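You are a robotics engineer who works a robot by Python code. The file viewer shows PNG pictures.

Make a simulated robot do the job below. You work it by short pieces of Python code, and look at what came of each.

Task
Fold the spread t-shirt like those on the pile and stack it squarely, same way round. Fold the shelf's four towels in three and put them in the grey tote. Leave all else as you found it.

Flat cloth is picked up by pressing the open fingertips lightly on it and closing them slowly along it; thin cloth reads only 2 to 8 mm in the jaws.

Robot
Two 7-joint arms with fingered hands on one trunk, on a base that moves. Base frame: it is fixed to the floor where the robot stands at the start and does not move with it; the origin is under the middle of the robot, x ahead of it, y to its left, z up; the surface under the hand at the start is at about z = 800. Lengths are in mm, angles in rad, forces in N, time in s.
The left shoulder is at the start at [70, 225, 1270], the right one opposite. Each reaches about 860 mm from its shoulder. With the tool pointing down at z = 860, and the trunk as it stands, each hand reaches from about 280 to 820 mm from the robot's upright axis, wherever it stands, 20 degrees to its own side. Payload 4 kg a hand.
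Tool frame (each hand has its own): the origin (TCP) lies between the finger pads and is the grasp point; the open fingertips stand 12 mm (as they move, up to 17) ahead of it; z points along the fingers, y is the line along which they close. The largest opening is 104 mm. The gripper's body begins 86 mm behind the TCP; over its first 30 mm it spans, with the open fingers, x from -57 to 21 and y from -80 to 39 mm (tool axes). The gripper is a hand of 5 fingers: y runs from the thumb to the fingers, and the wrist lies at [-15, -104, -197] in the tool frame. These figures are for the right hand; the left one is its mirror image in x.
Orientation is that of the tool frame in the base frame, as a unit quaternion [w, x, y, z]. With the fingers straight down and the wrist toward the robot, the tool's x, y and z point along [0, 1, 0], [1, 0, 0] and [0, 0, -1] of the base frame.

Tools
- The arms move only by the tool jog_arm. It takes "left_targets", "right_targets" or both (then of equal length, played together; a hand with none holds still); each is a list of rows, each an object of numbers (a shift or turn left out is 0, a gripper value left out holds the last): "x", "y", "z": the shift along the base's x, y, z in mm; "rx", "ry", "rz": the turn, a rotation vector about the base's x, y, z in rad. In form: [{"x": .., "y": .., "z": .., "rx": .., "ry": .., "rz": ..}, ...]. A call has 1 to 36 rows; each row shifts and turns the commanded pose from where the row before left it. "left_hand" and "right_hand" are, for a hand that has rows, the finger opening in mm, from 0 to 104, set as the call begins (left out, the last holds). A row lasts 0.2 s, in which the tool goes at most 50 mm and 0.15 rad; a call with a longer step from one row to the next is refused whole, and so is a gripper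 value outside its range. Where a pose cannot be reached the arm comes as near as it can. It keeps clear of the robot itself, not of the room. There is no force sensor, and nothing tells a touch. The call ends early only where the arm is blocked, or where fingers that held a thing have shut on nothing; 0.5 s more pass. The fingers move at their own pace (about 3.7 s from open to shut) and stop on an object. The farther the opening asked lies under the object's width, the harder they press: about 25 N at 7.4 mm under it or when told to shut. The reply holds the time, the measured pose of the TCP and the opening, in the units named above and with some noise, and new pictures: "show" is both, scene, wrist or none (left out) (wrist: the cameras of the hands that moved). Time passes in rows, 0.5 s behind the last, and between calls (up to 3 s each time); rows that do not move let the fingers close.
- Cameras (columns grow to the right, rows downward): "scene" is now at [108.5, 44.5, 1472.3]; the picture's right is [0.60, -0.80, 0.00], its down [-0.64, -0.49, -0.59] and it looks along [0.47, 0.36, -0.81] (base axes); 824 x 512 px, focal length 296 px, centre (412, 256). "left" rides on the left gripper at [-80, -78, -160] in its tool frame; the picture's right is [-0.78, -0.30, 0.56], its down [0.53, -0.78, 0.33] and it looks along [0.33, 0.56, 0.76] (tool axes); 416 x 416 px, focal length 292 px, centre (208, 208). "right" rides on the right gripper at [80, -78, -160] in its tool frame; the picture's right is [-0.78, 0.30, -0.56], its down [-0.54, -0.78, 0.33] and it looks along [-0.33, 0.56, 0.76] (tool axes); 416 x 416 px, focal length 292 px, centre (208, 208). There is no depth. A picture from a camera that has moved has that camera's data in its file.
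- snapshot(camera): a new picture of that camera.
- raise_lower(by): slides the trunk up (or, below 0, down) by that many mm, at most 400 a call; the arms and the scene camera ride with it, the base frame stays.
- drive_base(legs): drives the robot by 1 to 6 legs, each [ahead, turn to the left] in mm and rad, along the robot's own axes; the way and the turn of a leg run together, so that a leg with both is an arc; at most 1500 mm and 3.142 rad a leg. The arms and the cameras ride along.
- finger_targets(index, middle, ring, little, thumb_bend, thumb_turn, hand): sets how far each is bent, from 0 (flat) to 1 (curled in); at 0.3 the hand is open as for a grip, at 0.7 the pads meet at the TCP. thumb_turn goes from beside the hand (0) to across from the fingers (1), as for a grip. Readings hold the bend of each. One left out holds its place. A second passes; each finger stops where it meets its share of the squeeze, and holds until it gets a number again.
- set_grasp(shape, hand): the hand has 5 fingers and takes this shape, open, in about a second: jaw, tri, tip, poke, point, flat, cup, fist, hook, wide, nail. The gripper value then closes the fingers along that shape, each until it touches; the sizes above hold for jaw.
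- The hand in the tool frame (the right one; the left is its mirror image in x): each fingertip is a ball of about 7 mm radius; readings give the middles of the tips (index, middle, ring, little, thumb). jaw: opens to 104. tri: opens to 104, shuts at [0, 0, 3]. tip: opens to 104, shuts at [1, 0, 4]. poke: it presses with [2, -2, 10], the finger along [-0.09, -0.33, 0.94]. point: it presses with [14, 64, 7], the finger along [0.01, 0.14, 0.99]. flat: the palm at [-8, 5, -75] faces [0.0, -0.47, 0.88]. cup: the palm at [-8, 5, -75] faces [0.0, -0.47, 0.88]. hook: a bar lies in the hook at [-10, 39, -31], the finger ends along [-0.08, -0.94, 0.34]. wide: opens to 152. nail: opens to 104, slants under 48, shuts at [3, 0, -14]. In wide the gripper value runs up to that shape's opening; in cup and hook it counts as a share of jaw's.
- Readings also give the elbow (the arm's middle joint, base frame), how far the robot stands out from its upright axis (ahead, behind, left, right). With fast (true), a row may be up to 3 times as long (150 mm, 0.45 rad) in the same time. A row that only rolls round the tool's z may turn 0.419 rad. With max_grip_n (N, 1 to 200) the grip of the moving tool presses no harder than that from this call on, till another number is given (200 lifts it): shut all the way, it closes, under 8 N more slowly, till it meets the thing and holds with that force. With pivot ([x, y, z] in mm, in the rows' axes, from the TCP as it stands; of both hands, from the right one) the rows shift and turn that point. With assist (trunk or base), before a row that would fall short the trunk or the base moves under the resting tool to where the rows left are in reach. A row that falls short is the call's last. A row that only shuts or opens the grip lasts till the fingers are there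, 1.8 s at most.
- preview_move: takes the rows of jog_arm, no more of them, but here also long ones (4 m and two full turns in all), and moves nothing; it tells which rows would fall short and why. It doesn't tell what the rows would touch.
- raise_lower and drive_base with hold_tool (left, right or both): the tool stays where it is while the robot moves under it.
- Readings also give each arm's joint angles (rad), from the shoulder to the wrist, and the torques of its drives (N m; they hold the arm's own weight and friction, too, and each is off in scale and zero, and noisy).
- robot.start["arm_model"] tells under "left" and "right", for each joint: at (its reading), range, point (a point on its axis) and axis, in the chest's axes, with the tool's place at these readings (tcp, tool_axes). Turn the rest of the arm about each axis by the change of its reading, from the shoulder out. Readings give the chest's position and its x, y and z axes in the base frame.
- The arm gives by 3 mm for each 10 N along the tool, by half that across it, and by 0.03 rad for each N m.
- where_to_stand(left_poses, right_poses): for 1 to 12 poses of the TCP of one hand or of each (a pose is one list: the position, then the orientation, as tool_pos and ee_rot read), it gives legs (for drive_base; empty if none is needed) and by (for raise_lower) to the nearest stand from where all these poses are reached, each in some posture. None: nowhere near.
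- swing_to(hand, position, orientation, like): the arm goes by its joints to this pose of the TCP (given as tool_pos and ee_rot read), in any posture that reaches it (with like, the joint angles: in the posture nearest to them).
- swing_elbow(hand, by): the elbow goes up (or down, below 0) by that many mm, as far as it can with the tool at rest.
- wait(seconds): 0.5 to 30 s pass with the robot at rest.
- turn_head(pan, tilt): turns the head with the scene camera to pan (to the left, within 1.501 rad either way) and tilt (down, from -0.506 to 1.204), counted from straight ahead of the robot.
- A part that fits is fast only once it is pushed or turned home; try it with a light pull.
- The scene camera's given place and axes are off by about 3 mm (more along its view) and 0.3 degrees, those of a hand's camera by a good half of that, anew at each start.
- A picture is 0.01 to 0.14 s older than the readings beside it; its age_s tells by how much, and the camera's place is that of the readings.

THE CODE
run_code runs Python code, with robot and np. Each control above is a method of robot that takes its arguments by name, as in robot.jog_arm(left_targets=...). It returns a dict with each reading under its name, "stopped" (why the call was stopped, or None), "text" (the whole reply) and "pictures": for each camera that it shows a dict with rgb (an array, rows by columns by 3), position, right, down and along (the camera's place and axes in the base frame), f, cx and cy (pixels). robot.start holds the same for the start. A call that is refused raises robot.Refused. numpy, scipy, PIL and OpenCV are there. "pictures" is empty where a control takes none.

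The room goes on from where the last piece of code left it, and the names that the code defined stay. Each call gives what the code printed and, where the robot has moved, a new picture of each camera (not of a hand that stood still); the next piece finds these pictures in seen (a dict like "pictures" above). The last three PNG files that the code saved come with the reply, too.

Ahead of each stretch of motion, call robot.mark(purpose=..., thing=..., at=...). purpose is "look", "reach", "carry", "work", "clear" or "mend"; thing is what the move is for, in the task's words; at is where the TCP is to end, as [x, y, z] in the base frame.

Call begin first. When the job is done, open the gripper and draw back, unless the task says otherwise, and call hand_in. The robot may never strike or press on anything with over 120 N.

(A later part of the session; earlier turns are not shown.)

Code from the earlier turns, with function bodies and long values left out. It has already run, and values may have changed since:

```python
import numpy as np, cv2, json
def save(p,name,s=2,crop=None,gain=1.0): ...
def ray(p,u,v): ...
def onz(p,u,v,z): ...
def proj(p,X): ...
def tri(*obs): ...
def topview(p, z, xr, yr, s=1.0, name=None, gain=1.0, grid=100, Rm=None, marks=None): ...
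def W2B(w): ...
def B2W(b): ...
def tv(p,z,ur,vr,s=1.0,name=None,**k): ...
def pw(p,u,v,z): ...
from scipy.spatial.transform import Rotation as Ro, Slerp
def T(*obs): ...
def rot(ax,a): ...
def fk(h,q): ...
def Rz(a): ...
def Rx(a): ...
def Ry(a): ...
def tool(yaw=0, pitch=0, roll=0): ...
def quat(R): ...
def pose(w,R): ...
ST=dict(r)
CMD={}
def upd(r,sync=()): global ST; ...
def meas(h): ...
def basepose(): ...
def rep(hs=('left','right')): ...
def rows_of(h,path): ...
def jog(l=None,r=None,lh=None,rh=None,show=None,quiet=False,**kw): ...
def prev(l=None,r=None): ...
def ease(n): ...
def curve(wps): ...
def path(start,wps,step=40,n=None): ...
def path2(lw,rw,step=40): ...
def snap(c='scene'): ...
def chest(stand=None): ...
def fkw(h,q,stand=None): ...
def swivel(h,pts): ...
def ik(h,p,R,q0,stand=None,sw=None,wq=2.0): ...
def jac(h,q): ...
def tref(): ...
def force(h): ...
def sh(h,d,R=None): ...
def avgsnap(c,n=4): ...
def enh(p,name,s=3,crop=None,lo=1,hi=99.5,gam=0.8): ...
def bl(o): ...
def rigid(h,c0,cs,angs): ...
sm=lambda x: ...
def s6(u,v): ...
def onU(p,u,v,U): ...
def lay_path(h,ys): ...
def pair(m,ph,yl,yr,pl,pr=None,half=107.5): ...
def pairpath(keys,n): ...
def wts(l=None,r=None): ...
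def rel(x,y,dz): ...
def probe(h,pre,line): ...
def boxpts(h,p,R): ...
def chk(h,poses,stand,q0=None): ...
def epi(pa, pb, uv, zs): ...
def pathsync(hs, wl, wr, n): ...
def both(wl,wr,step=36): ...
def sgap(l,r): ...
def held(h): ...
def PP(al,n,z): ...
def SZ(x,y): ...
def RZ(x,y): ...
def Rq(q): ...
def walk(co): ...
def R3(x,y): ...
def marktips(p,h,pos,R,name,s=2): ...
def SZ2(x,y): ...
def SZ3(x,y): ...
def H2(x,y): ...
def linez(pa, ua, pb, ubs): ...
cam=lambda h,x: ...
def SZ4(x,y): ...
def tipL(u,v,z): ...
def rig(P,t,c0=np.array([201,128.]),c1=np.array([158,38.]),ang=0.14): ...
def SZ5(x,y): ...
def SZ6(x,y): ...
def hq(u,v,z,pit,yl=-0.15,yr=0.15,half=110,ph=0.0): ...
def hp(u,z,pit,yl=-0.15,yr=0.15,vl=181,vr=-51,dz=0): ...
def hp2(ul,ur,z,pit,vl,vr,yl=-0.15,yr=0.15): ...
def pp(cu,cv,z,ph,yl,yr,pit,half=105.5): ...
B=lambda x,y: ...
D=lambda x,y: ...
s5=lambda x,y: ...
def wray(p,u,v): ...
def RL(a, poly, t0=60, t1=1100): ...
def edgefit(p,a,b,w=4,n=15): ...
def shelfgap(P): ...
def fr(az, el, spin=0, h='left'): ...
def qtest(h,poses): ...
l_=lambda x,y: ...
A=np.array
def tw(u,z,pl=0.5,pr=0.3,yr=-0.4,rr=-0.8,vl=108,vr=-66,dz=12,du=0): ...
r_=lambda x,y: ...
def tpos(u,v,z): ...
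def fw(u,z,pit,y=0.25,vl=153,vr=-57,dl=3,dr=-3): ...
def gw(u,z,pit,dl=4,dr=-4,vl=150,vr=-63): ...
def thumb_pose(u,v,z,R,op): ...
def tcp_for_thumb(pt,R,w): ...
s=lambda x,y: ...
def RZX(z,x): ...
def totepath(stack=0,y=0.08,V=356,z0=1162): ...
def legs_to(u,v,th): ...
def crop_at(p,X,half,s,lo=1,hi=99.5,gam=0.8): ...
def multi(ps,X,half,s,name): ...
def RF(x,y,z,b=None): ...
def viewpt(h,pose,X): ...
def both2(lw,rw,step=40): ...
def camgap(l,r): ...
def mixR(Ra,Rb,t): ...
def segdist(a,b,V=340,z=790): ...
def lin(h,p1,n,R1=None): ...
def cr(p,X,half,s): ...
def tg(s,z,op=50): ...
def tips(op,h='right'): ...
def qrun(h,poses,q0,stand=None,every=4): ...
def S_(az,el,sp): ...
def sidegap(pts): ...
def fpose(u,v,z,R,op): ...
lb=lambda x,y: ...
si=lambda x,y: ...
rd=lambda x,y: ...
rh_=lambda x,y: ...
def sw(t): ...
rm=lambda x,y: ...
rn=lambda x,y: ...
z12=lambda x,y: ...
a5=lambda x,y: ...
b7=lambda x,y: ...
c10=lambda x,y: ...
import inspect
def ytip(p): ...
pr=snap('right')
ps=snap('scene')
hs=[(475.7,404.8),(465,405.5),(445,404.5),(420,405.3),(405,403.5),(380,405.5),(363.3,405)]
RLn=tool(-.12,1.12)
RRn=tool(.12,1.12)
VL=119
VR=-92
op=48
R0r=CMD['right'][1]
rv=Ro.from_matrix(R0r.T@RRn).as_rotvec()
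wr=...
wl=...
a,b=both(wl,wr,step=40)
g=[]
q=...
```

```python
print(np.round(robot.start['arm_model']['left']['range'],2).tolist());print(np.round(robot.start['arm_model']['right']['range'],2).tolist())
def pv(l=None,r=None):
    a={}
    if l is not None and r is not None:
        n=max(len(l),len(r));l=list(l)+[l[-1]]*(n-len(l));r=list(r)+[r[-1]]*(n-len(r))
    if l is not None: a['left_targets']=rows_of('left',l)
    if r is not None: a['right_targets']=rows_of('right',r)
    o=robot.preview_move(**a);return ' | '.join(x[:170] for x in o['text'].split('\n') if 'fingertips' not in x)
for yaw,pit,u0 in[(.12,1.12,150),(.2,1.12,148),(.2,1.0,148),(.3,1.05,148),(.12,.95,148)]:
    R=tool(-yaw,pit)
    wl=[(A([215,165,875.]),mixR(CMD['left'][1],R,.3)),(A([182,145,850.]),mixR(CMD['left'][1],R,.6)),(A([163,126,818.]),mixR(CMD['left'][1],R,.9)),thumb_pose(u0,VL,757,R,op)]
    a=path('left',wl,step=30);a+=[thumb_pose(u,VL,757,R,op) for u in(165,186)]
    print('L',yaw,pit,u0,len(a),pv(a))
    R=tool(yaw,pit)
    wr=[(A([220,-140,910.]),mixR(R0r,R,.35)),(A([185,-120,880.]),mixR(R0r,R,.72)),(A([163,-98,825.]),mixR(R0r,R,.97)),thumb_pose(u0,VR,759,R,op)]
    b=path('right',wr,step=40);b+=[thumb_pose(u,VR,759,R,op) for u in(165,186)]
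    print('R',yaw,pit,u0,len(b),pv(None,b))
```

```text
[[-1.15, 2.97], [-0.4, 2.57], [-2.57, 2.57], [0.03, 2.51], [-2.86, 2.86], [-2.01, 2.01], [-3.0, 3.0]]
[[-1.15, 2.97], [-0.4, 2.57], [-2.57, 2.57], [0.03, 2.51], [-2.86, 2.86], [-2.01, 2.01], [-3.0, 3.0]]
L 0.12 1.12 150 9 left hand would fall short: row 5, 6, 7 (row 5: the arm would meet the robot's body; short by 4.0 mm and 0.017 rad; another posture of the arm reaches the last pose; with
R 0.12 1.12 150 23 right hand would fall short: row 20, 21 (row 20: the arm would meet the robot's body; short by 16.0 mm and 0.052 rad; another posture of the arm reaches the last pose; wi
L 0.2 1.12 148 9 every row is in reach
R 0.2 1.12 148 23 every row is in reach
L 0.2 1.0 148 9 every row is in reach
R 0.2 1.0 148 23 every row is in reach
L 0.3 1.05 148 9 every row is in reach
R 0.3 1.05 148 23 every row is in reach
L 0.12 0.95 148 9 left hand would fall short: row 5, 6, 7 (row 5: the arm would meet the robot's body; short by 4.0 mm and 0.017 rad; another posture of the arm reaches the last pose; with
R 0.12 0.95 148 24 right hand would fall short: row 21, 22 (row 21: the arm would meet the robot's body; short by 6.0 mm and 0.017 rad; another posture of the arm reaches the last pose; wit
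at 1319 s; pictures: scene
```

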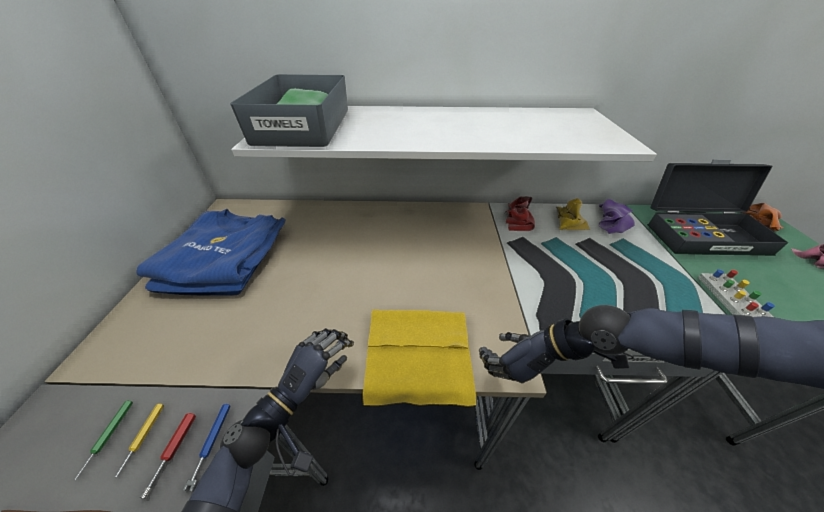

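```python
RLn=tool(-.22,1.08);RRn=tool(.22,1.08)
R0l=CMD['left'][1]
wl=[(A([215,165,878.]),mixR(R0l,RLn,.3)),(A([182,145,855.]),mixR(R0l,RLn,.6)),(A([162,126,822.]),mixR(R0l,RLn,.9)),thumb_pose(148,VL+6,757,RLn,op)]
wr=[(A([220,-140,910.]),mixR(R0r,RRn,.35)),(A([185,-122,882.]),mixR(R0r,RRn,.72)),(A([162,-102,828.]),mixR(R0r,RRn,.97)),thumb_pose(148,VR-6,759,RRn,op)]
a,b=both(wl,wr,step=44);print(len(a),camgap(a,b),pv(a,b))
arc=[(190,836,1.0,.22),(212,874,.82,.23),(254,892,.56,.25),(304,884,.28,.27),(340,856,.08,.27),(370,830,-.05,.27)]
a2=a+[thumb_pose(186,VL,757,RLn,op),(A([185,VL,805.]),RLn)]+[(A([u,VL,z],float),tool(-y,p)) for u,z,p,y in arc]
b2=b+[thumb_pose(186,VR,759,RRn,op),(A([185,VR,805.]),RRn)]+[(A([u,VR,z],float),tool(y,p)) for u,z,p,y in arc]
print(len(a2),pv(a2,b2),camgap(a2,b2))
ql,_=qrun('left',a2,ST['left_joint angles'],every=3);qr,_=qrun('right',b2,ST['right_joint angles'],every=3)
# lowest points of the right hand while it spins
print([round(min((p_+R_@A(q))[2] for q in([80,-78,-160],[-58,50,-60],[24,50,-60],[0,-40,3],[-45,40,-10],[6,40,4]))) for p_,R_ in b])
print([round((p_+R_@A([80,-78,-160]))[0]) for p_,R_ in b])
```

```text
19 139 every row is in reach
27 left hand would fall short: row 25, 26, 27 (row 25: joint 5 at its end (1 is at the shoulder); short by 33.0 mm and 0.175 rad; another posture of the arm reaches the last | right hand would fall short: row 25, 26, 27 (row 25: joint 5 at its end (1 is at the shoulder); short by 31.0 mm and 0.175 rad; another posture of the arm reaches the las 94
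[248. 176. 880.] 0.0 [-0.36  0.25 -0.04  1.87  2.11 -0.48 -1.89] elb [-241.  327.  941.]
[231. 171. 879.] 0.0 [-0.43  0.18 -0.02  1.91  2.11 -0.48 -1.95] elb [-264.  305.  944.]
[214. 165. 878.] 0.0 [-0.5   0.1   0.    1.95  2.12 -0.49 -2.04] elb [-286.  276.  949.]
[198. 156. 870.] 0.0 [-0.55 -0.01  0.02  1.94  2.14 -0.53 -2.15] elb [-303.  242.  956.]
[182. 145. 855.] 0.0 [-0.6  -0.12  0.05  1.91  2.17 -0.6  -2.28] elb [-314.  205.  965.]
[166. 132. 837.] 0.0 [-0.64 -0.25  0.08  1.84  2.22 -0.7  -2.45] elb [-319.  162.  979.]
[161. 122. 787.] 0.0 [-0.57 -0.35  0.17  1.61  2.3  -0.85 -2.64] elb [-296.  134.  975.]
[190. 119. 836.] 0.0 [-0.61 -0.29  0.03  1.85  2.17 -0.54 -2.45] elb [-308.  149.  976.]
[304. 119. 884.] 0.0 [-0.02 -0.4   0.01  2.02 -0.01 -1.13 -0.5 ] elb [-130.  119.  943.]
[370. 119. 830.] 0.0 [ 0.35 -0.36  0.1   1.54 -0.17 -1.3  -0.37] elb [-19. 135. 964.]
[ 253. -150.  901.] 0.0 [ 1.5   1.13 -2.08  2.06  1.62 -0.43 -2.2 ] elb [  24. -491. 1226.]
[ 236. -146.  909.] 0.1 [ 1.21  1.26 -1.85  2.08  2.11 -0.25 -2.54] elb [ -20. -509. 1200.]
[ 219. -140.  910.] 0.1 [ 0.23  1.25 -0.93  2.09  2.68 -0.23 -3.  ] elb [ -91. -510. 1135.]
[ 202. -132.  901.] 0.0 [-0.36  0.92 -0.36  2.07  2.71 -0.31 -3.  ] elb [-186. -463. 1049.]
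[ 185. -122.  882.] 0.0 [-0.55  0.54 -0.2   2.01  2.75 -0.4  -3.  ] elb [-266. -371.  994.]
[ 167. -109.  852.] 0.0 [-0.65  0.17 -0.13  1.9   2.83 -0.52 -3.  ] elb [-317. -261.  976.]
[161. -95. 789.] 0.0 [-0.61 -0.05 -0.07  1.64  2.86 -0.7  -2.99] elb [-308. -187.  965.]
[190. -92. 836.] 0.0 [-0.61 -0.02 -0.12  1.88  2.84 -0.39 -2.94] elb [-311. -198.  966.]
[304. -92. 884.] 51.8 [ 1.67  0.62 -2.57  2.06  2.86  0.97 -0.82] elb [ 142. -380. 1257.]
[370. -92. 830.] 106.3 [ 1.61  0.47 -2.57  1.49  2.86  0.25 -0.58] elb [ 167. -334. 1243.]
[875, 880, 886, 892, 897, 902, 904, 898, 888, 878, 869, 861, 852, 842, 831, 816, 797, 770, 752]
[177, 165, 148, 131, 113, 96, 79, 63, 47, 33, 19, 7, -3, -13, -22, -28, -31, -31, -30]
at 1319 s; pictures: scene
```

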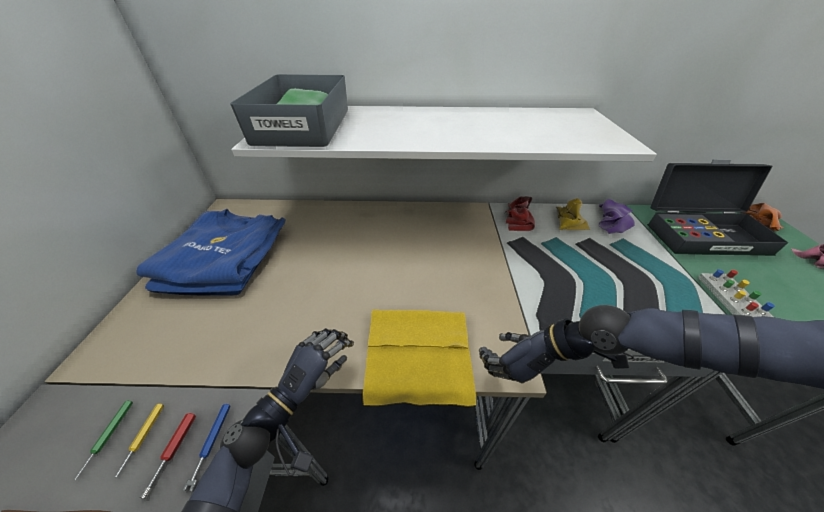

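```python
def chain(h,appr,yaws,V,Rn,roll=0):
    s=-1 if h=='left' else 1
    c=list(appr)+[thumb_pose(186,V,757,Rn,op),(A([185,V,805.]),Rn)]
    arc=[(190,836,1.0),(212,874,.82),(233,886,.69),(254,892,.56),(280,890,.42),(304,884,.28),(340,856,.08),(370,830,-.05)]
    return c+[(A([u,V,z],float),tool(s*y,p,-s*roll*min(1,k/2)*min(1,(7-k)/3))) for k,((u,z,p),y) in enumerate(zip(arc,yaws))]
for ys,roll in[([.3,.45,.5,.5,.45,.4,.33,.27],0),([.35,.55,.65,.65,.55,.45,.35,.27],0),([.25,.3,.3,.3,.3,.3,.3,.27],.3),([.3,.4,.4,.4,.4,.35,.3,.27],.3)]:
    print(ys,roll)
    print('  L',pv(chain('left',a[1::2]+[a[-1]],ys,VL,RLn,roll)))
    print('  R',pv(None,chain('right',b[1::2]+[b[-1]],ys,VR,RRn,roll)))
```

```text
[0.3, 0.45, 0.5, 0.5, 0.45, 0.4, 0.33, 0.27] 0
  L left hand would fall short: row 18, 19, 20 (row 18: joint 5 at its end (1 is at the shoulder); short by 21.0 mm and 0.122 rad; another posture of the arm reaches the last
  R right hand would fall short: row 18, 19, 20 (row 18: joint 3, 5 at its end (1 is at the shoulder); short by 14.0 mm and 0.087 rad; another posture of the arm reaches the 
[0.35, 0.55, 0.65, 0.65, 0.55, 0.45, 0.35, 0.27] 0
  L left hand would fall short: row 18, 19, 20 (row 18: joint 3, 5 at its end (1 is at the shoulder); short by 10.0 mm and 0.087 rad; another posture of the arm reaches the l
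  R right hand would fall short: row 18, 19, 20 (row 18: joint 3, 5 at its end (1 is at the shoulder); short by 6.0 mm and 0.052 rad; another posture of the arm reaches the l
[0.25, 0.3, 0.3, 0.3, 0.3, 0.3, 0.3, 0.27] 0.3
  L left hand would fall short: row 18, 19, 20 (row 18: joint 3, 5 at its end (1 is at the shoulder); short by 9.0 mm and 0.07 rad; another posture of the arm reaches the las
  R right hand would fall short: row 18, 19, 20 (row 18: joint 3, 5 at its end (1 is at the shoulder); short by 4.0 mm and 0.035 rad; another posture of the arm reaches the l
[0.3, 0.4, 0.4, 0.4, 0.4, 0.35, 0.3, 0.27] 0.3
  L left hand would fall short: row 19, 20 (row 19: joint 3, 5 at its end (1 is at the shoulder); short by 45.0 mm and 0.244 rad; another posture of the arm reaches the last 
  R right hand would fall short: row 19, 20 (row 19: joint 3, 5 at its end (1 is at the shoulder); short by 45.0 mm and 0.227 rad; another posture of the arm reaches the last
at 1319 s; pictures: scene
```

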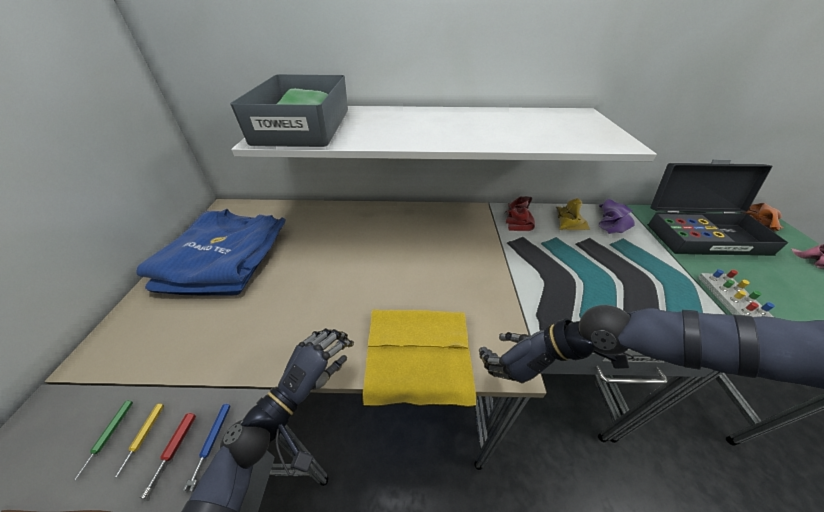

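```python
ys=[.15,.2,.22,.25,.26,.27,.27,.27]
for yf,pf in[(.12,1.1),(.18,1.08)]:
  RLn=tool(-yf,pf);RRn=tool(yf,pf)
  for y1,p1,y2,p2 in[(.6,.6,.3,.55),(.65,.5,.3,.45),(.55,.7,.25,.65),(.7,.4,.25,.4)]:
    wl=[(A([225,168,890.]),tool(-y1,p1)),(A([190,148,880.]),tool(-y2,p2)),(A([162,126,828.]),tool(-yf,.95)),thumb_pose(148,VL+3,757,RLn,op)]
    al=path('left',wl,n=14)
    print('L',yf,y1,p1,y2,p2,pv(chain('left',al,ys,VL,RLn)))
  for p1,p2 in[(.0,.3),(.2,.45),(.3,.6)]:
    Rm1=Ry(-p1)@tool(1.9,0,0);Rm2=Ry(-p2)@tool(.6,0,0)
    wr=[(A([225,-145,905.]),Rm1),(A([190,-122,885.]),Rm2),(A([162,-100,828.]),tool(yf,.95)),thumb_pose(148,VR-3,759,RRn,op)]
    br=path('right',wr,n=20)
    print('R',yf,p1,p2,pv(None,chain('right',br,ys,VR,RRn)))
```

```text
L 0.12 0.6 0.6 0.3 0.55 every row is in reach
L 0.12 0.65 0.5 0.3 0.45 every row is in reach
L 0.12 0.55 0.7 0.25 0.65 left hand would fall short: row 21, 22, 23, 24 (row 21: joint 5 at its end (1 is at the shoulder); short by 8.0 mm and 0.035 rad; another posture of the arm reaches the l
L 0.12 0.7 0.4 0.25 0.4 every row is in reach
R 0.12 0.0 0.3 every row is in reach
R 0.12 0.2 0.45 every row is in reach
R 0.12 0.3 0.6 every row is in reach
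L 0.18 0.6 0.6 0.3 0.55 every row is in reach
L 0.18 0.65 0.5 0.3 0.45 every row is in reach
L 0.18 0.55 0.7 0.25 0.65 left hand would fall short: row 21, 22, 23, 24 (row 21: joint 5 at its end (1 is at the shoulder); short by 8.0 mm and 0.035 rad; another posture of the arm reaches the l
L 0.18 0.7 0.4 0.25 0.4 every row is in reach
R 0.18 0.0 0.3 every row is in reach
R 0.18 0.2 0.45 every row is in reach
R 0.18 0.3 0.6 every row is in reach
at 1319 s; pictures: scene
```

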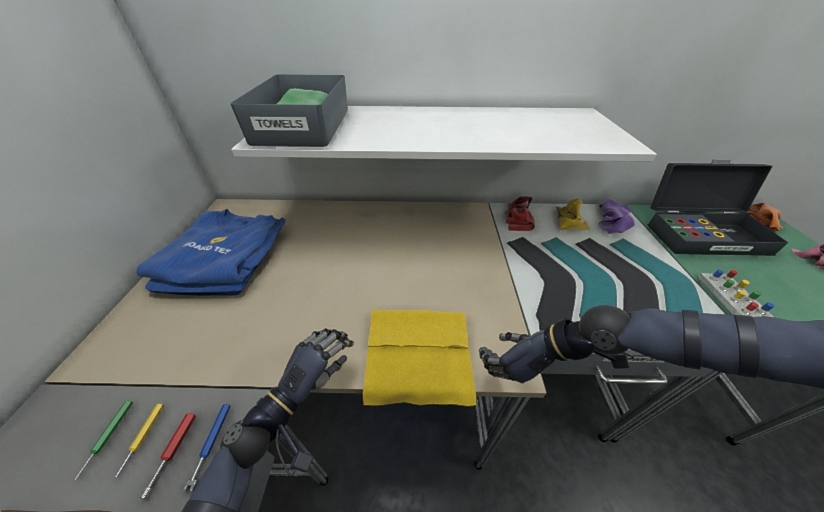

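```python
RLn=tool(-.15,1.1);RRn=tool(.15,1.1)
wl=[(A([225,168,890.]),tool(-.62,.54)),(A([190,148,880.]),tool(-.3,.5)),(A([161,127,828.]),tool(-.16,.95)),thumb_pose(148,VL+3,757,RLn,op)]
wr=[(A([225,-145,905.]),Ry(-.28)@tool(1.9,0,0)),(A([190,-122,885.]),Ry(-.55)@tool(.6,0,0)),(A([161,-101,828.]),tool(.16,.95)),thumb_pose(148,VR-3,759,RRn,op)]
wr=[(p,R) for p,R in wr]
al=path('left',wl,step=45);br=path('right',wr,step=45);n=max(len(al),len(br));print(len(al),len(br))
al=path('left',wl,n=n);br=path('right',wr,n=n)
print(camgap(al,br),pv(al,br))
print(pv(chain('left',al[1::2]+[al[-1]],ys,VL,RLn),chain('right',br[1::2]+[br[-1]],ys,VR,RRn)))
q=np.array(ST['left_joint angles']);g=[]
for p_,R_ in al:
    q,e,pts=ik('left',p_,R_,q);g.append(round(sidegap(pts)))
print(min(g))
print([ (thumb:=(p_+R_@A([0,-32.5,3]))).round()[[0,2]].tolist() for p_,R_ in br[-9:]])
print([ (thumb:=(p_+R_@A([0,-32.5,3]))).round()[[0,2]].tolist() for p_,R_ in al[-9:]])
```

```text
12 24
108 every row is in reach
every row is in reach
119
[[180.0, 877.0], [173.0, 872.0], [167.0, 865.0], [160.0, 854.0], [152.0, 840.0], [146.0, 822.0], [145.0, 801.0], [147.0, 773.0], [148.0, 759.0]]
[[153.0, 846.0], [150.0, 838.0], [147.0, 829.0], [145.0, 819.0], [144.0, 808.0], [145.0, 796.0], [147.0, 779.0], [148.0, 763.0], [148.0, 757.0]]
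at 1319 s; pictures: scene
```

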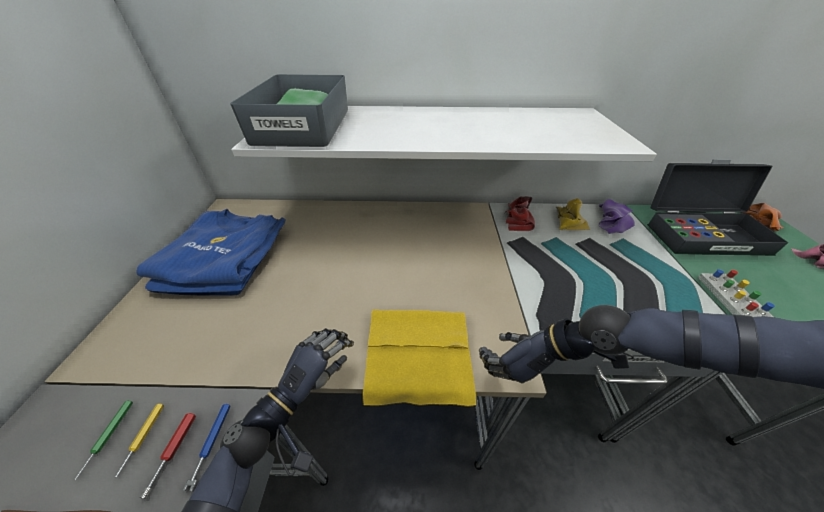

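```python
robot.mark(purpose='reach',thing='yellow towel, near corners',at=list(W2B([185,VL,805])))
o=jog(l=al,r=br,lh=op,rh=op)
pl=snap('left'); pr=snap('right'); ps=snap('scene')
enh(pl,'l.png',2);save(pr,'r.png',2,gain=1.3); save(ps,'s.png',5,crop=(320,330,520,470))
```

```text
t 1324.8 stop None base [-2.1172e+02  1.8290e+01  2.0000e-02] chest z 1247.8
  left [160.2 120.2 785.9] err [-0.2  0.1 -1.2] [ 0.     0.002 -0.005] w 46.6 elb [-144.  409.  960.] q [ 0.    0.57 -1.31  1.58  1.32  1.26 -0.92] tq [ 2.9  2.8  1.3  5.9 -0.8  0.7 -0. ]
  right [159.7 -93.2 788. ] err [-0.6 -0.1 -1.1] [ 0.001 -0.003  0.005] w 47.8 elb [-123. -382.  971.] q [ 0.02  0.64 -1.36  1.6  -1.78 -1.34  2.23] tq [ 3.2  2.4  2.5  3.6 -0.7 -0.6 -0.1]
at 1325 s; pictures: scene, right, left, l.png, r.png, s.png
```

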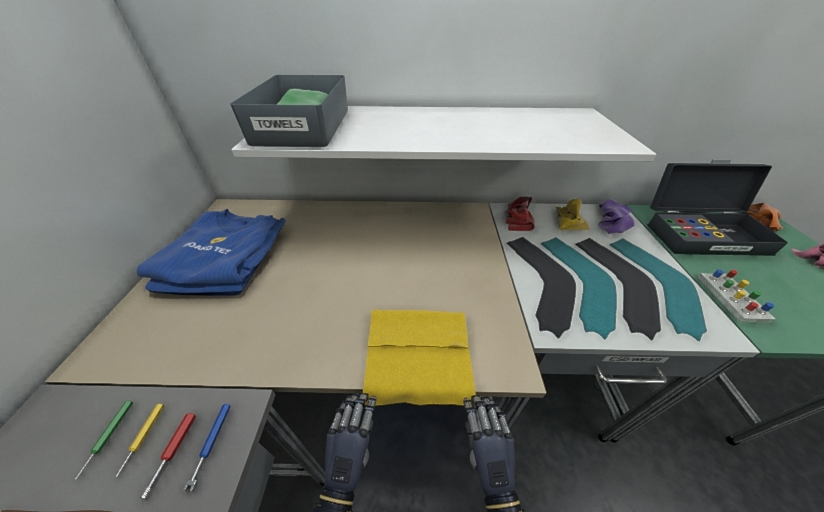

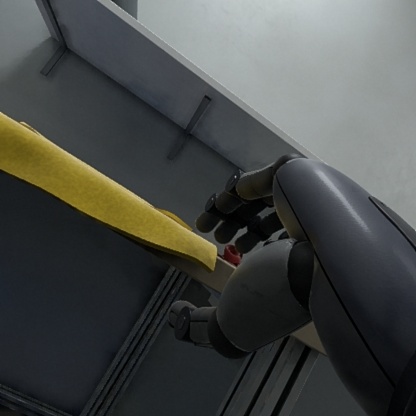

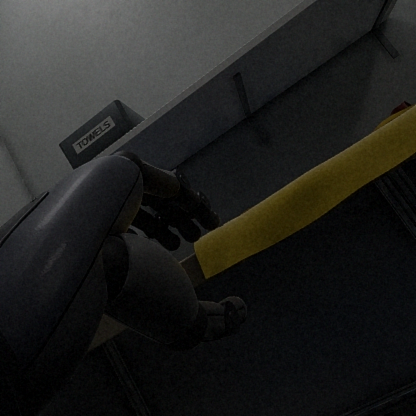

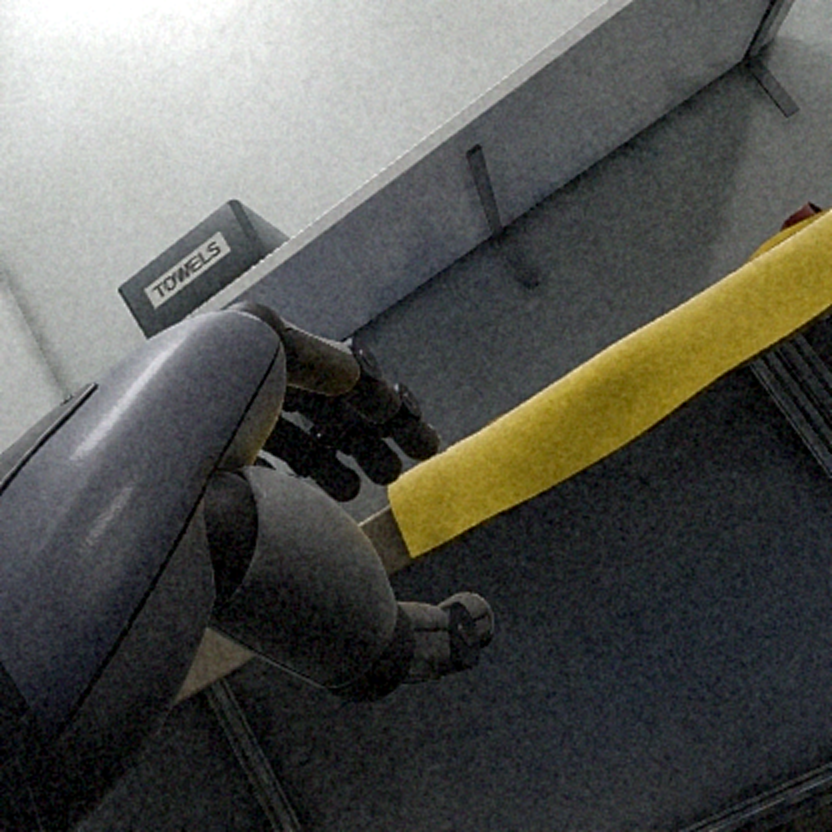

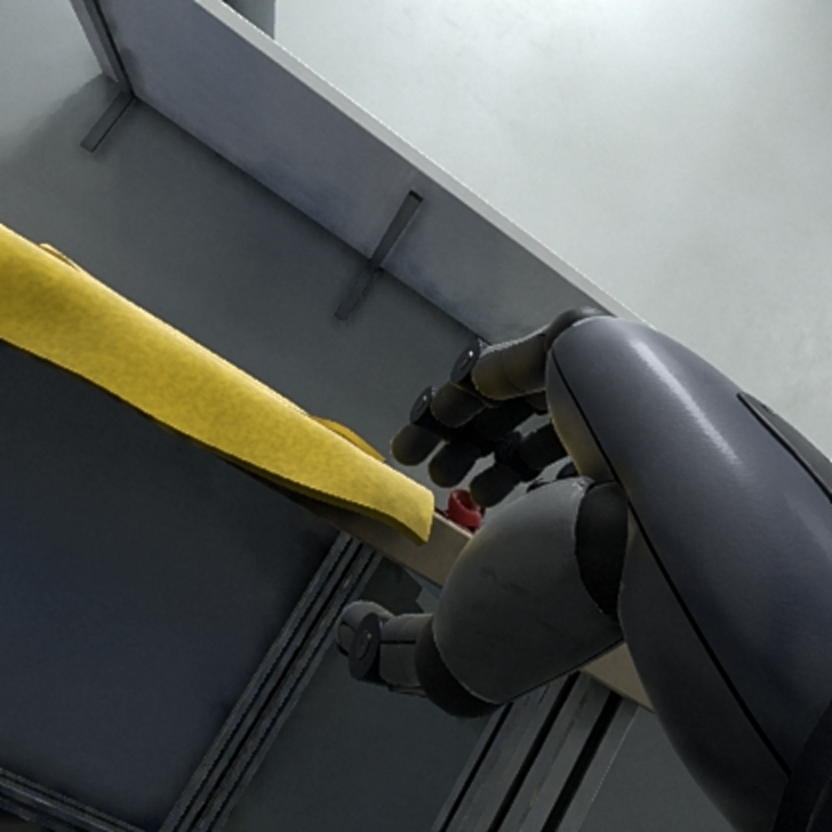

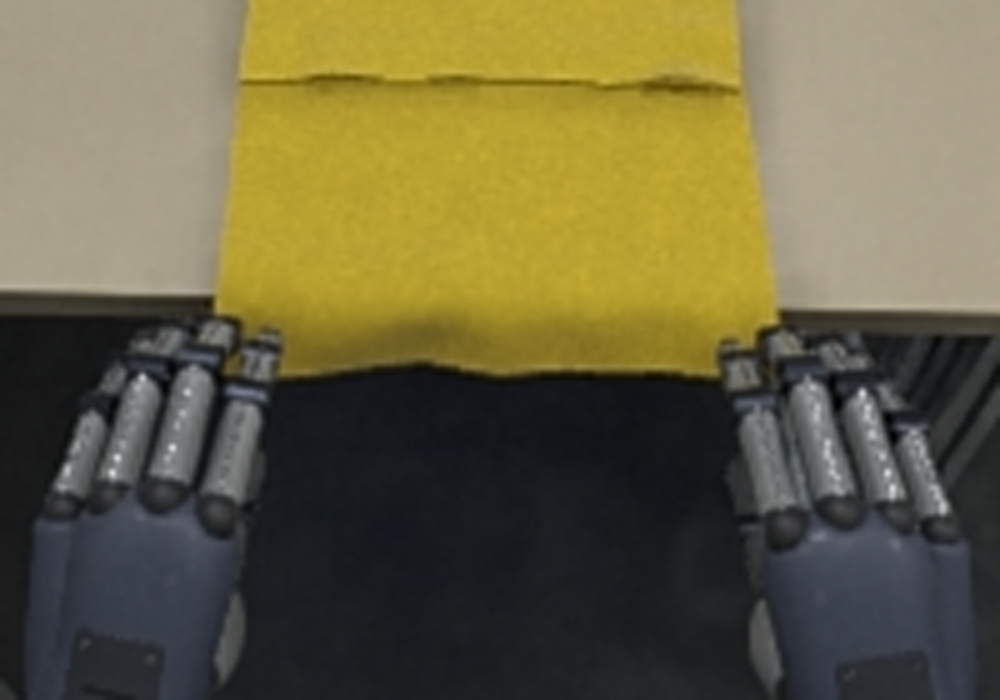

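```python
for nm,p,px in(('Lcorner',pl,(206,278.5)),('Lhem',pl,(228,267)),('Ltop',pl,(194,243)),('Ledge',pl,(186,259)),('Rcorner',pr,(213,271.5)),('Rhem',pr,(190,258)),('Rtop',pr,(216,246)),('Redge',pr,(226,262))):
    print(nm,[onU(p,*px,U).round(1).tolist() for U in(172,178,200)])
```

```text
Lcorner [[172.0, 135.6, 779.4], [178.0, 137.6, 779.1], [200.0, 144.9, 777.9]]
Lhem [[172.0, 117.7, 778.4], [178.0, 119.1, 778.1], [200.0, 124.5, 776.8]]
Ltop [[172.0, 129.9, 805.1], [178.0, 131.7, 805.6], [200.0, 138.4, 807.2]]
Ledge [[172.0, 141.2, 798.5], [178.0, 143.3, 798.7], [200.0, 151.2, 799.6]]
Rcorner [[172.0, -106.4, 786.5], [178.0, -108.4, 786.4], [200.0, -115.5, 785.9]]
Rhem [[172.0, -87.1, 786.3], [178.0, -88.5, 786.1], [200.0, -93.5, 785.6]]
Rtop [[172.0, -98.8, 802.9], [178.0, -100.5, 803.2], [200.0, -106.9, 804.5]]
Redge [[172.0, -111.2, 797.0], [178.0, -113.3, 797.2], [200.0, -121.0, 797.8]]
at 1325 s; pictures: none, as the robot has not moved
```

```python
VL=119;VR=-90.5
a=[thumb_pose(u,VL+d,z,RLn,op) for u,d,z in[(160,2,758),(175,1,760),(185,0,763),(187,0,770)]]
b=[thumb_pose(u,VR-d,z,RRn,op) for u,d,z in[(160,3,761),(175,1.5,764),(186,0,768),(188,0,774)]]
o=jog(l=a,r=b,quiet=True)
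a=lin('left',[186,VL-.5,803.5],7)+[(A([186,VL-.5,803.5]),RLn)]*3
b=lin('right',[188,VR+.5,803.5],7)+[(A([188,VR+.5,803.5]),RRn)]*3
o=jog(l=a,r=b,lh=0,rh=0)
print({k:np.round(v,1)[[0,1,4]].tolist() for k,v in o.items() if 'tip' in k})
pl=snap('left'); pr=snap('right'); ps=snap('scene')
enh(pl,'l.png',4,crop=(120,160,330,350));save(pr,'r.png',4,crop=(90,160,300,350),gain=1.4); tv(ps,806,(120,520),(-150,230),2.5,'tv.png')
```

```text
t 1329.3 stop None base [-2.1163e+02  1.8250e+01  2.0000e-02] chest z 1248.0
  left [186.2 118.6 802.2] err [ 0.2  0.1 -1.3] [-0.     0.003 -0.003] w 0.0 elb [-132.  413.  962.] q [ 0.04  0.58 -1.28  1.62  1.37  1.21 -0.96] tq [ 3.9  2.3  1.8  5.8 -0.9  0.7  0. ]
  right [187.  -90.5 802.5] err [-1.  -0.5 -1. ] [ 0.    -0.002  0.004] w 0.0 elb [-112. -384.  973.] q [ 0.06  0.64 -1.32  1.64 -1.73 -1.28  2.2 ] tq [ 3.8  3.1  3.2  3.9 -0.7 -0.7 -0.1]
{'left_fingertips': [[-6.8, 4.4, 4.6], [10.4, 0.6, 4.0], [0.1, -7.4, 2.9]], 'right_fingertips': [[8.0, 5.4, 4.7], [-10.5, 3.1, 3.9], [0.9, -5.7, 3.8]]}
at 1330 s; pictures: scene, right, left, l.png, r.png, tv.png
```

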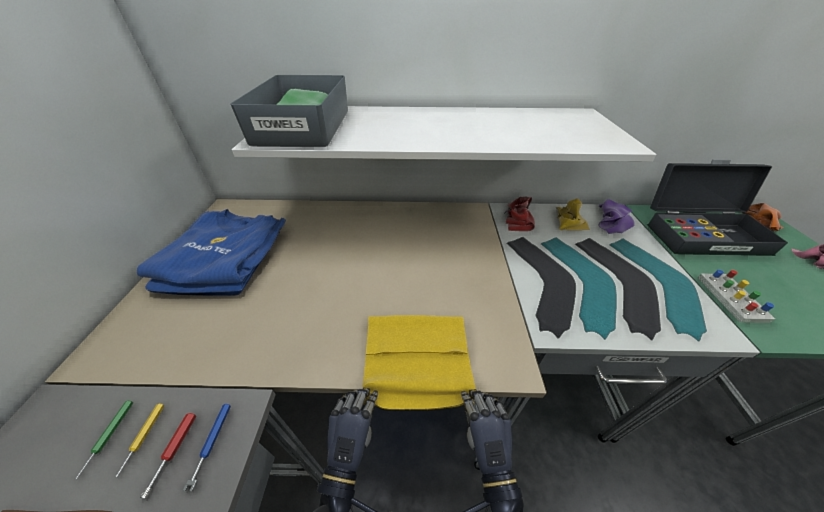

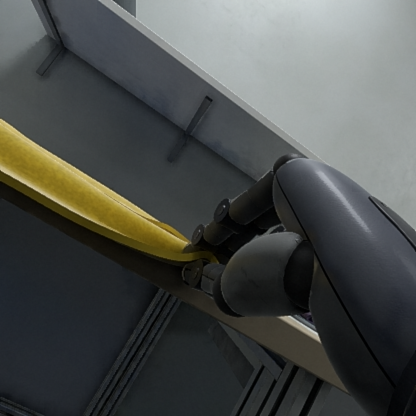

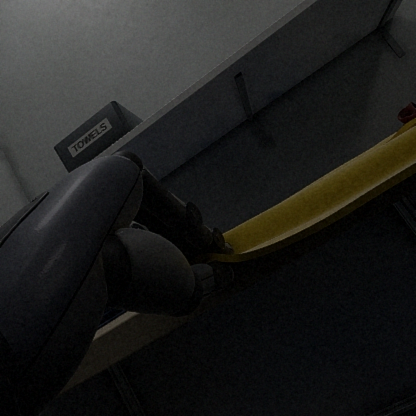

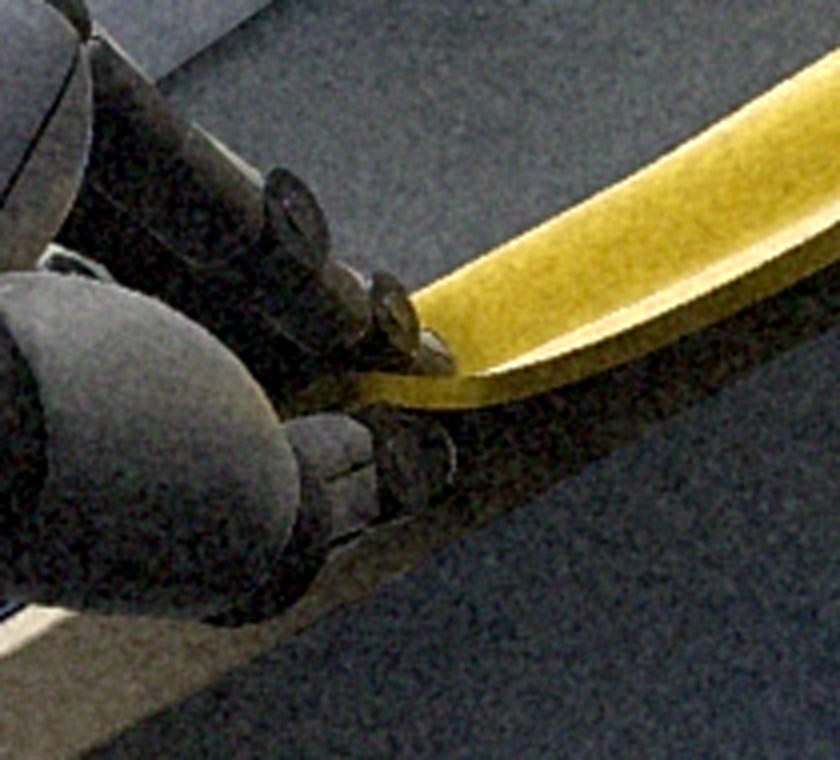

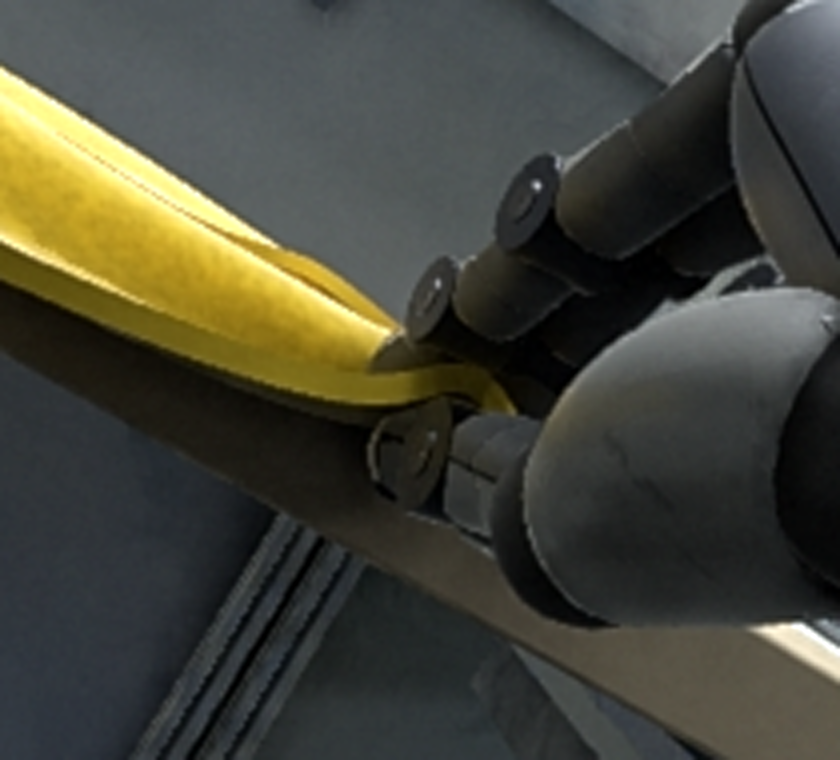

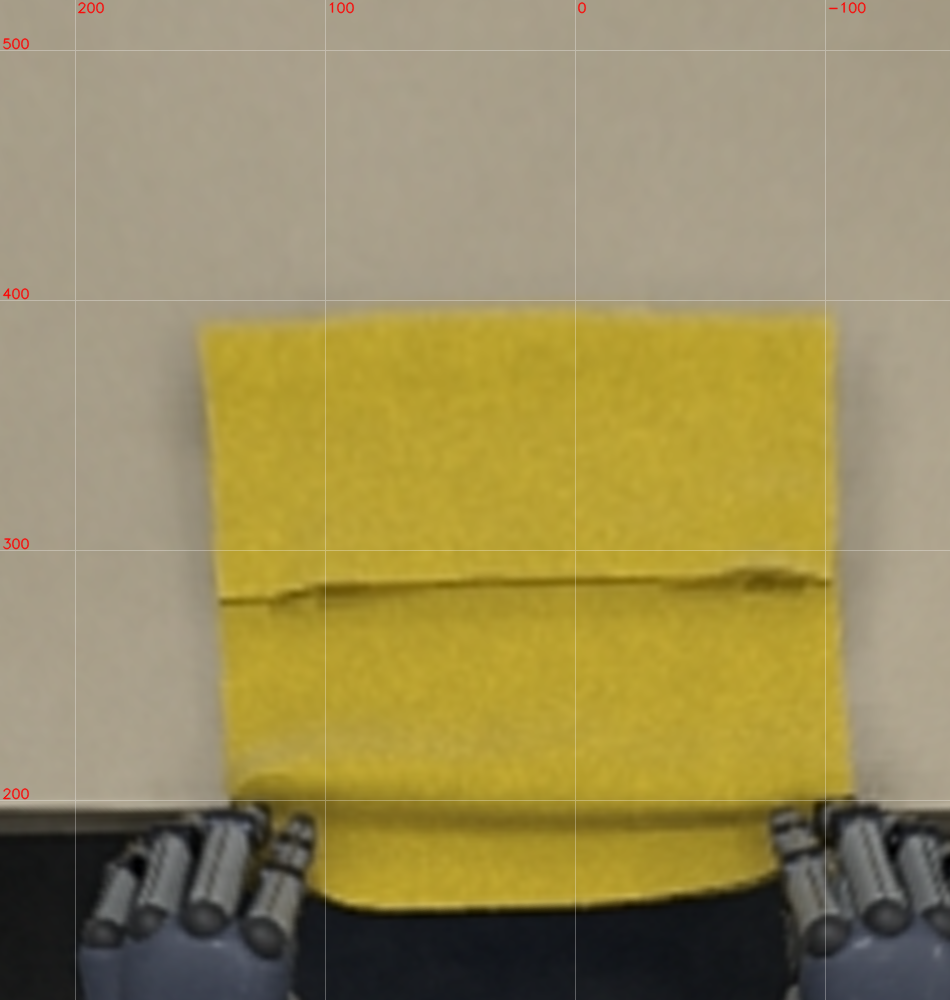

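```python
arcL=[(190,120,836,1.0,.15),(212,121,870,.82,.2),(252,123,888,.56,.25),(298,125,883,.28,.27),(334,127,857,.08,.27),(354,128,830,-.05,.27)]
arcR=[(192,-90,836,1.0,.15),(215,-89,872,.82,.2),(257,-87.5,890,.56,.25),(304,-86,884,.28,.27),(341,-84.5,857,.08,.27),(362,-83.5,830,-.05,.27)]
wl=[(A([u,v,z],float),tool(-y,p)) for u,v,z,p,y in arcL];wr=[(A([u,v,z],float),tool(y,p)) for u,v,z,p,y in arcR]
a,b=both(wl,wr,step=24);print(len(a),camgap(a,b));s=pv(a,b);print(s)
if 'every row' in s:
    robot.mark(purpose='work',thing='yellow towel, near third folded over',at=list(W2B(wl[-1][0])))
    o=jog(l=a,r=b)
    print({k:np.round(v,1)[[0,1,4]].tolist() for k,v in o.items() if 'tip' in k})
pl=snap('left'); pr=snap('right'); ps=snap('scene')
enh(pl,'l.png',2);save(pr,'r.png',2,gain=1.3); tv(ps,810,(120,520),(-150,230),2.5,'tv.png')
```

```text
13 95
every row is in reach
t 1334.5 stop None base [-2.1172e+02  1.8290e+01  2.0000e-02] chest z 1247.3
  left [354.8 128.1 829.6] err [ 0.8  0.1 -0.4] [-0.001  0.004  0.006] w 0.0 elb [  3. 310. 959.] q [ 0.43  0.21 -0.52  1.6   0.26 -1.3   0.25] tq [12.1  1.9  3.3  6.3 -0.7  0.4 -0.1]
  right [361.7 -82.4 829.3] err [-0.3  1.1 -0.7] [ 0.007 -0.001  0.004] w 0.0 elb [  85. -368. 1065.] q [ 0.85  0.6  -1.23  1.62  0.57 -1.05  0.82] tq [11.6  3.2  7.4  2.2 -0.7 -0.1 -0.1]
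{'left_fingertips': [[-6.8, 4.4, 4.6], [9.7, 2.4, 4.1], [0.1, -7.4, 2.9]], 'right_fingertips': [[6.1, 6.7, 5.5], [-11.3, 3.5, 4.0], [0.1, -4.2, 3.2]]}
at 1334 s; pictures: scene, right, left, l.png, r.png, tv.png
```

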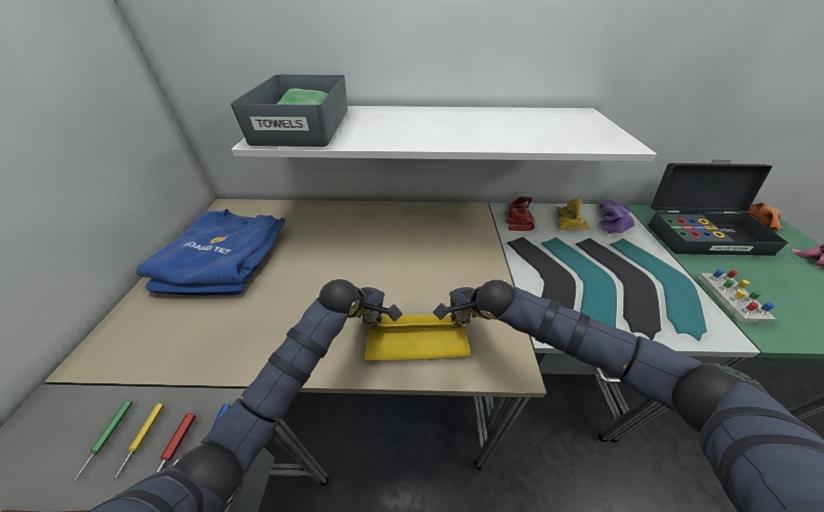

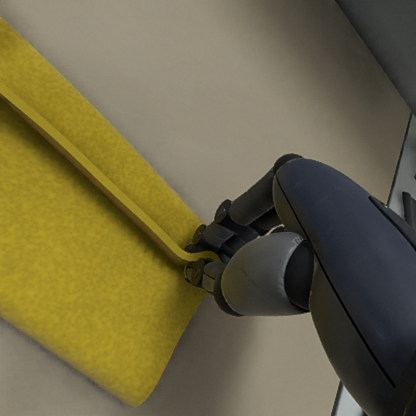

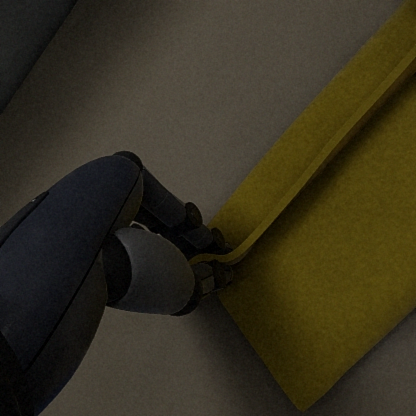

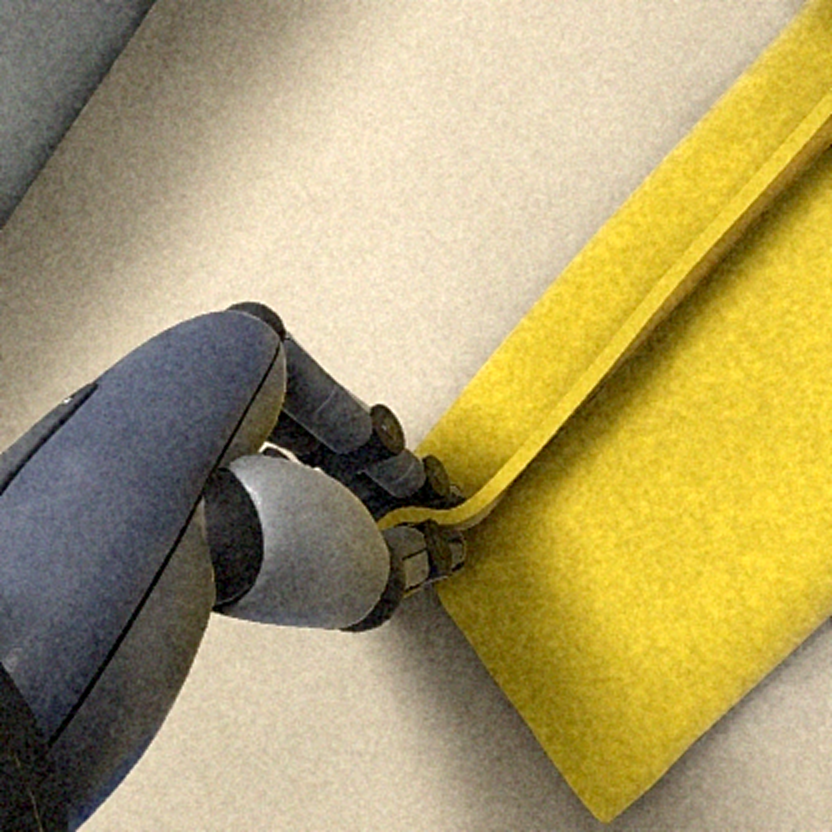

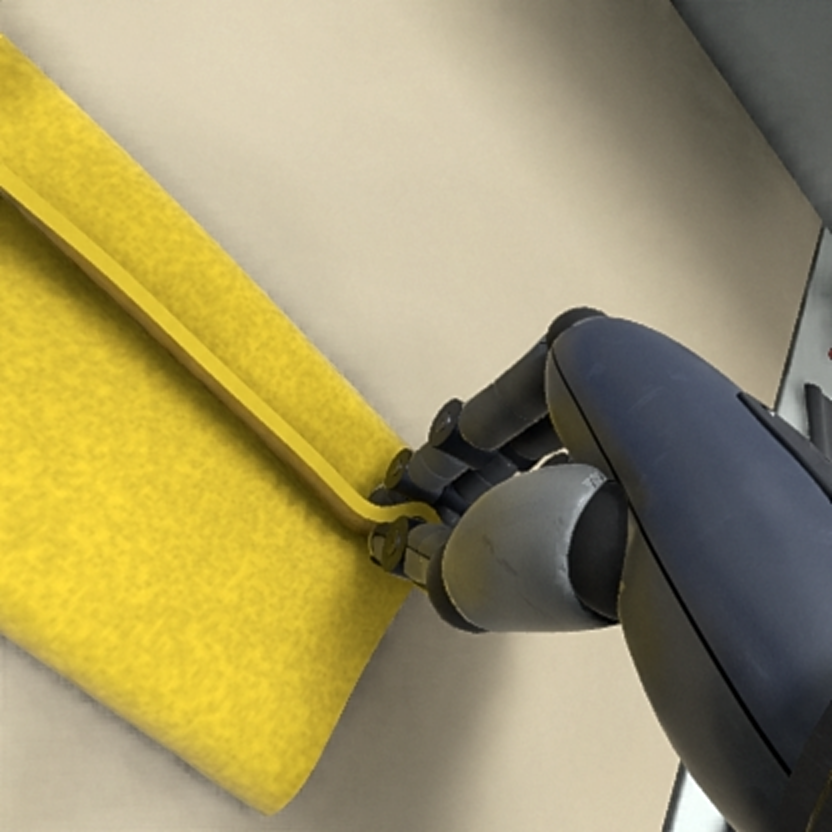

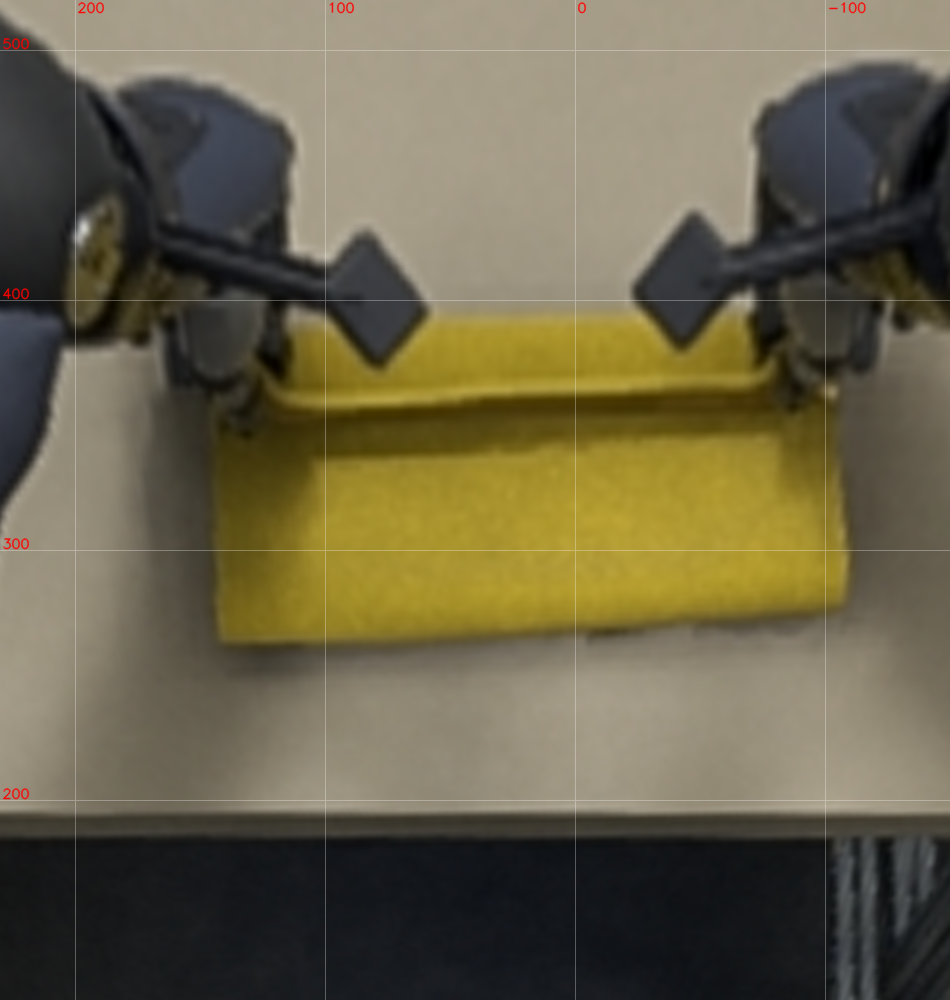

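```python
robot.mark(purpose='clear',thing='yellow towel, near third',at=list(W2B([420,110,880])))
RLe=CMD['left'][1];RRe=CMD['right'][1]
wl=[(A([380,129,831.]),RLe),(A([413,129,840.]),RLe),(A([425,118,868.]),tool(-.5,0)),(A([400,90,890.]),tool(-.9,0))]
wr=[(A([387,-83,831.]),RRe),(A([420,-85,840.]),RRe),(A([420,-130,880.]),tool(.33,.1)),(A([330,-200,935.]),tool(.45,.35))]
a,b=both(wl,wr,step=30);print(len(a),camgap(a,b));a=[CMD['left']]+a;b=[CMD['right']]+b
s=pv(a,b);print(s)
if 'every row' in s and camgap(a,b)>75:
    o=jog(l=a,r=b,lh=26,rh=26)
pl=snap('left'); pr=snap('right'); ps=snap('scene')
enh(pl,'l.png',2);save(pr,'r.png',2,gain=1.3); tv(ps,812,(120,520),(-150,230),2.5,'tv.png')
```

```text
11 95
every row is in reach
t 1338.0 stop None base [-2.1163e+02  1.8250e+01  2.0000e-02] chest z 1247.5
  left [401.   90.8 888.6] err [ 1.   0.8 -1.4] [ 0.    -0.002 -0.002] w 27.5 elb [  80.  327. 1021.] q [ 0.74  0.26 -0.64  1.36  0.84 -1.23 -0.38] tq [15.5 -0.4  4.4  5.6  0.4  0.8 -0. ]
  right [ 329.  -200.8  933.8] err [-1.  -0.8 -1.2] [-0.     0.002 -0.004] w 25.9 elb [ -35. -497. 1137.] q [ 0.64  1.17 -1.02  2.03  0.5  -0.55  0.76] tq [ 7.8  6.2  7.5  2.3 -0.3  1.  -0.1]
at 1338 s; pictures: scene, right, left, l.png, r.png, tv.png
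```

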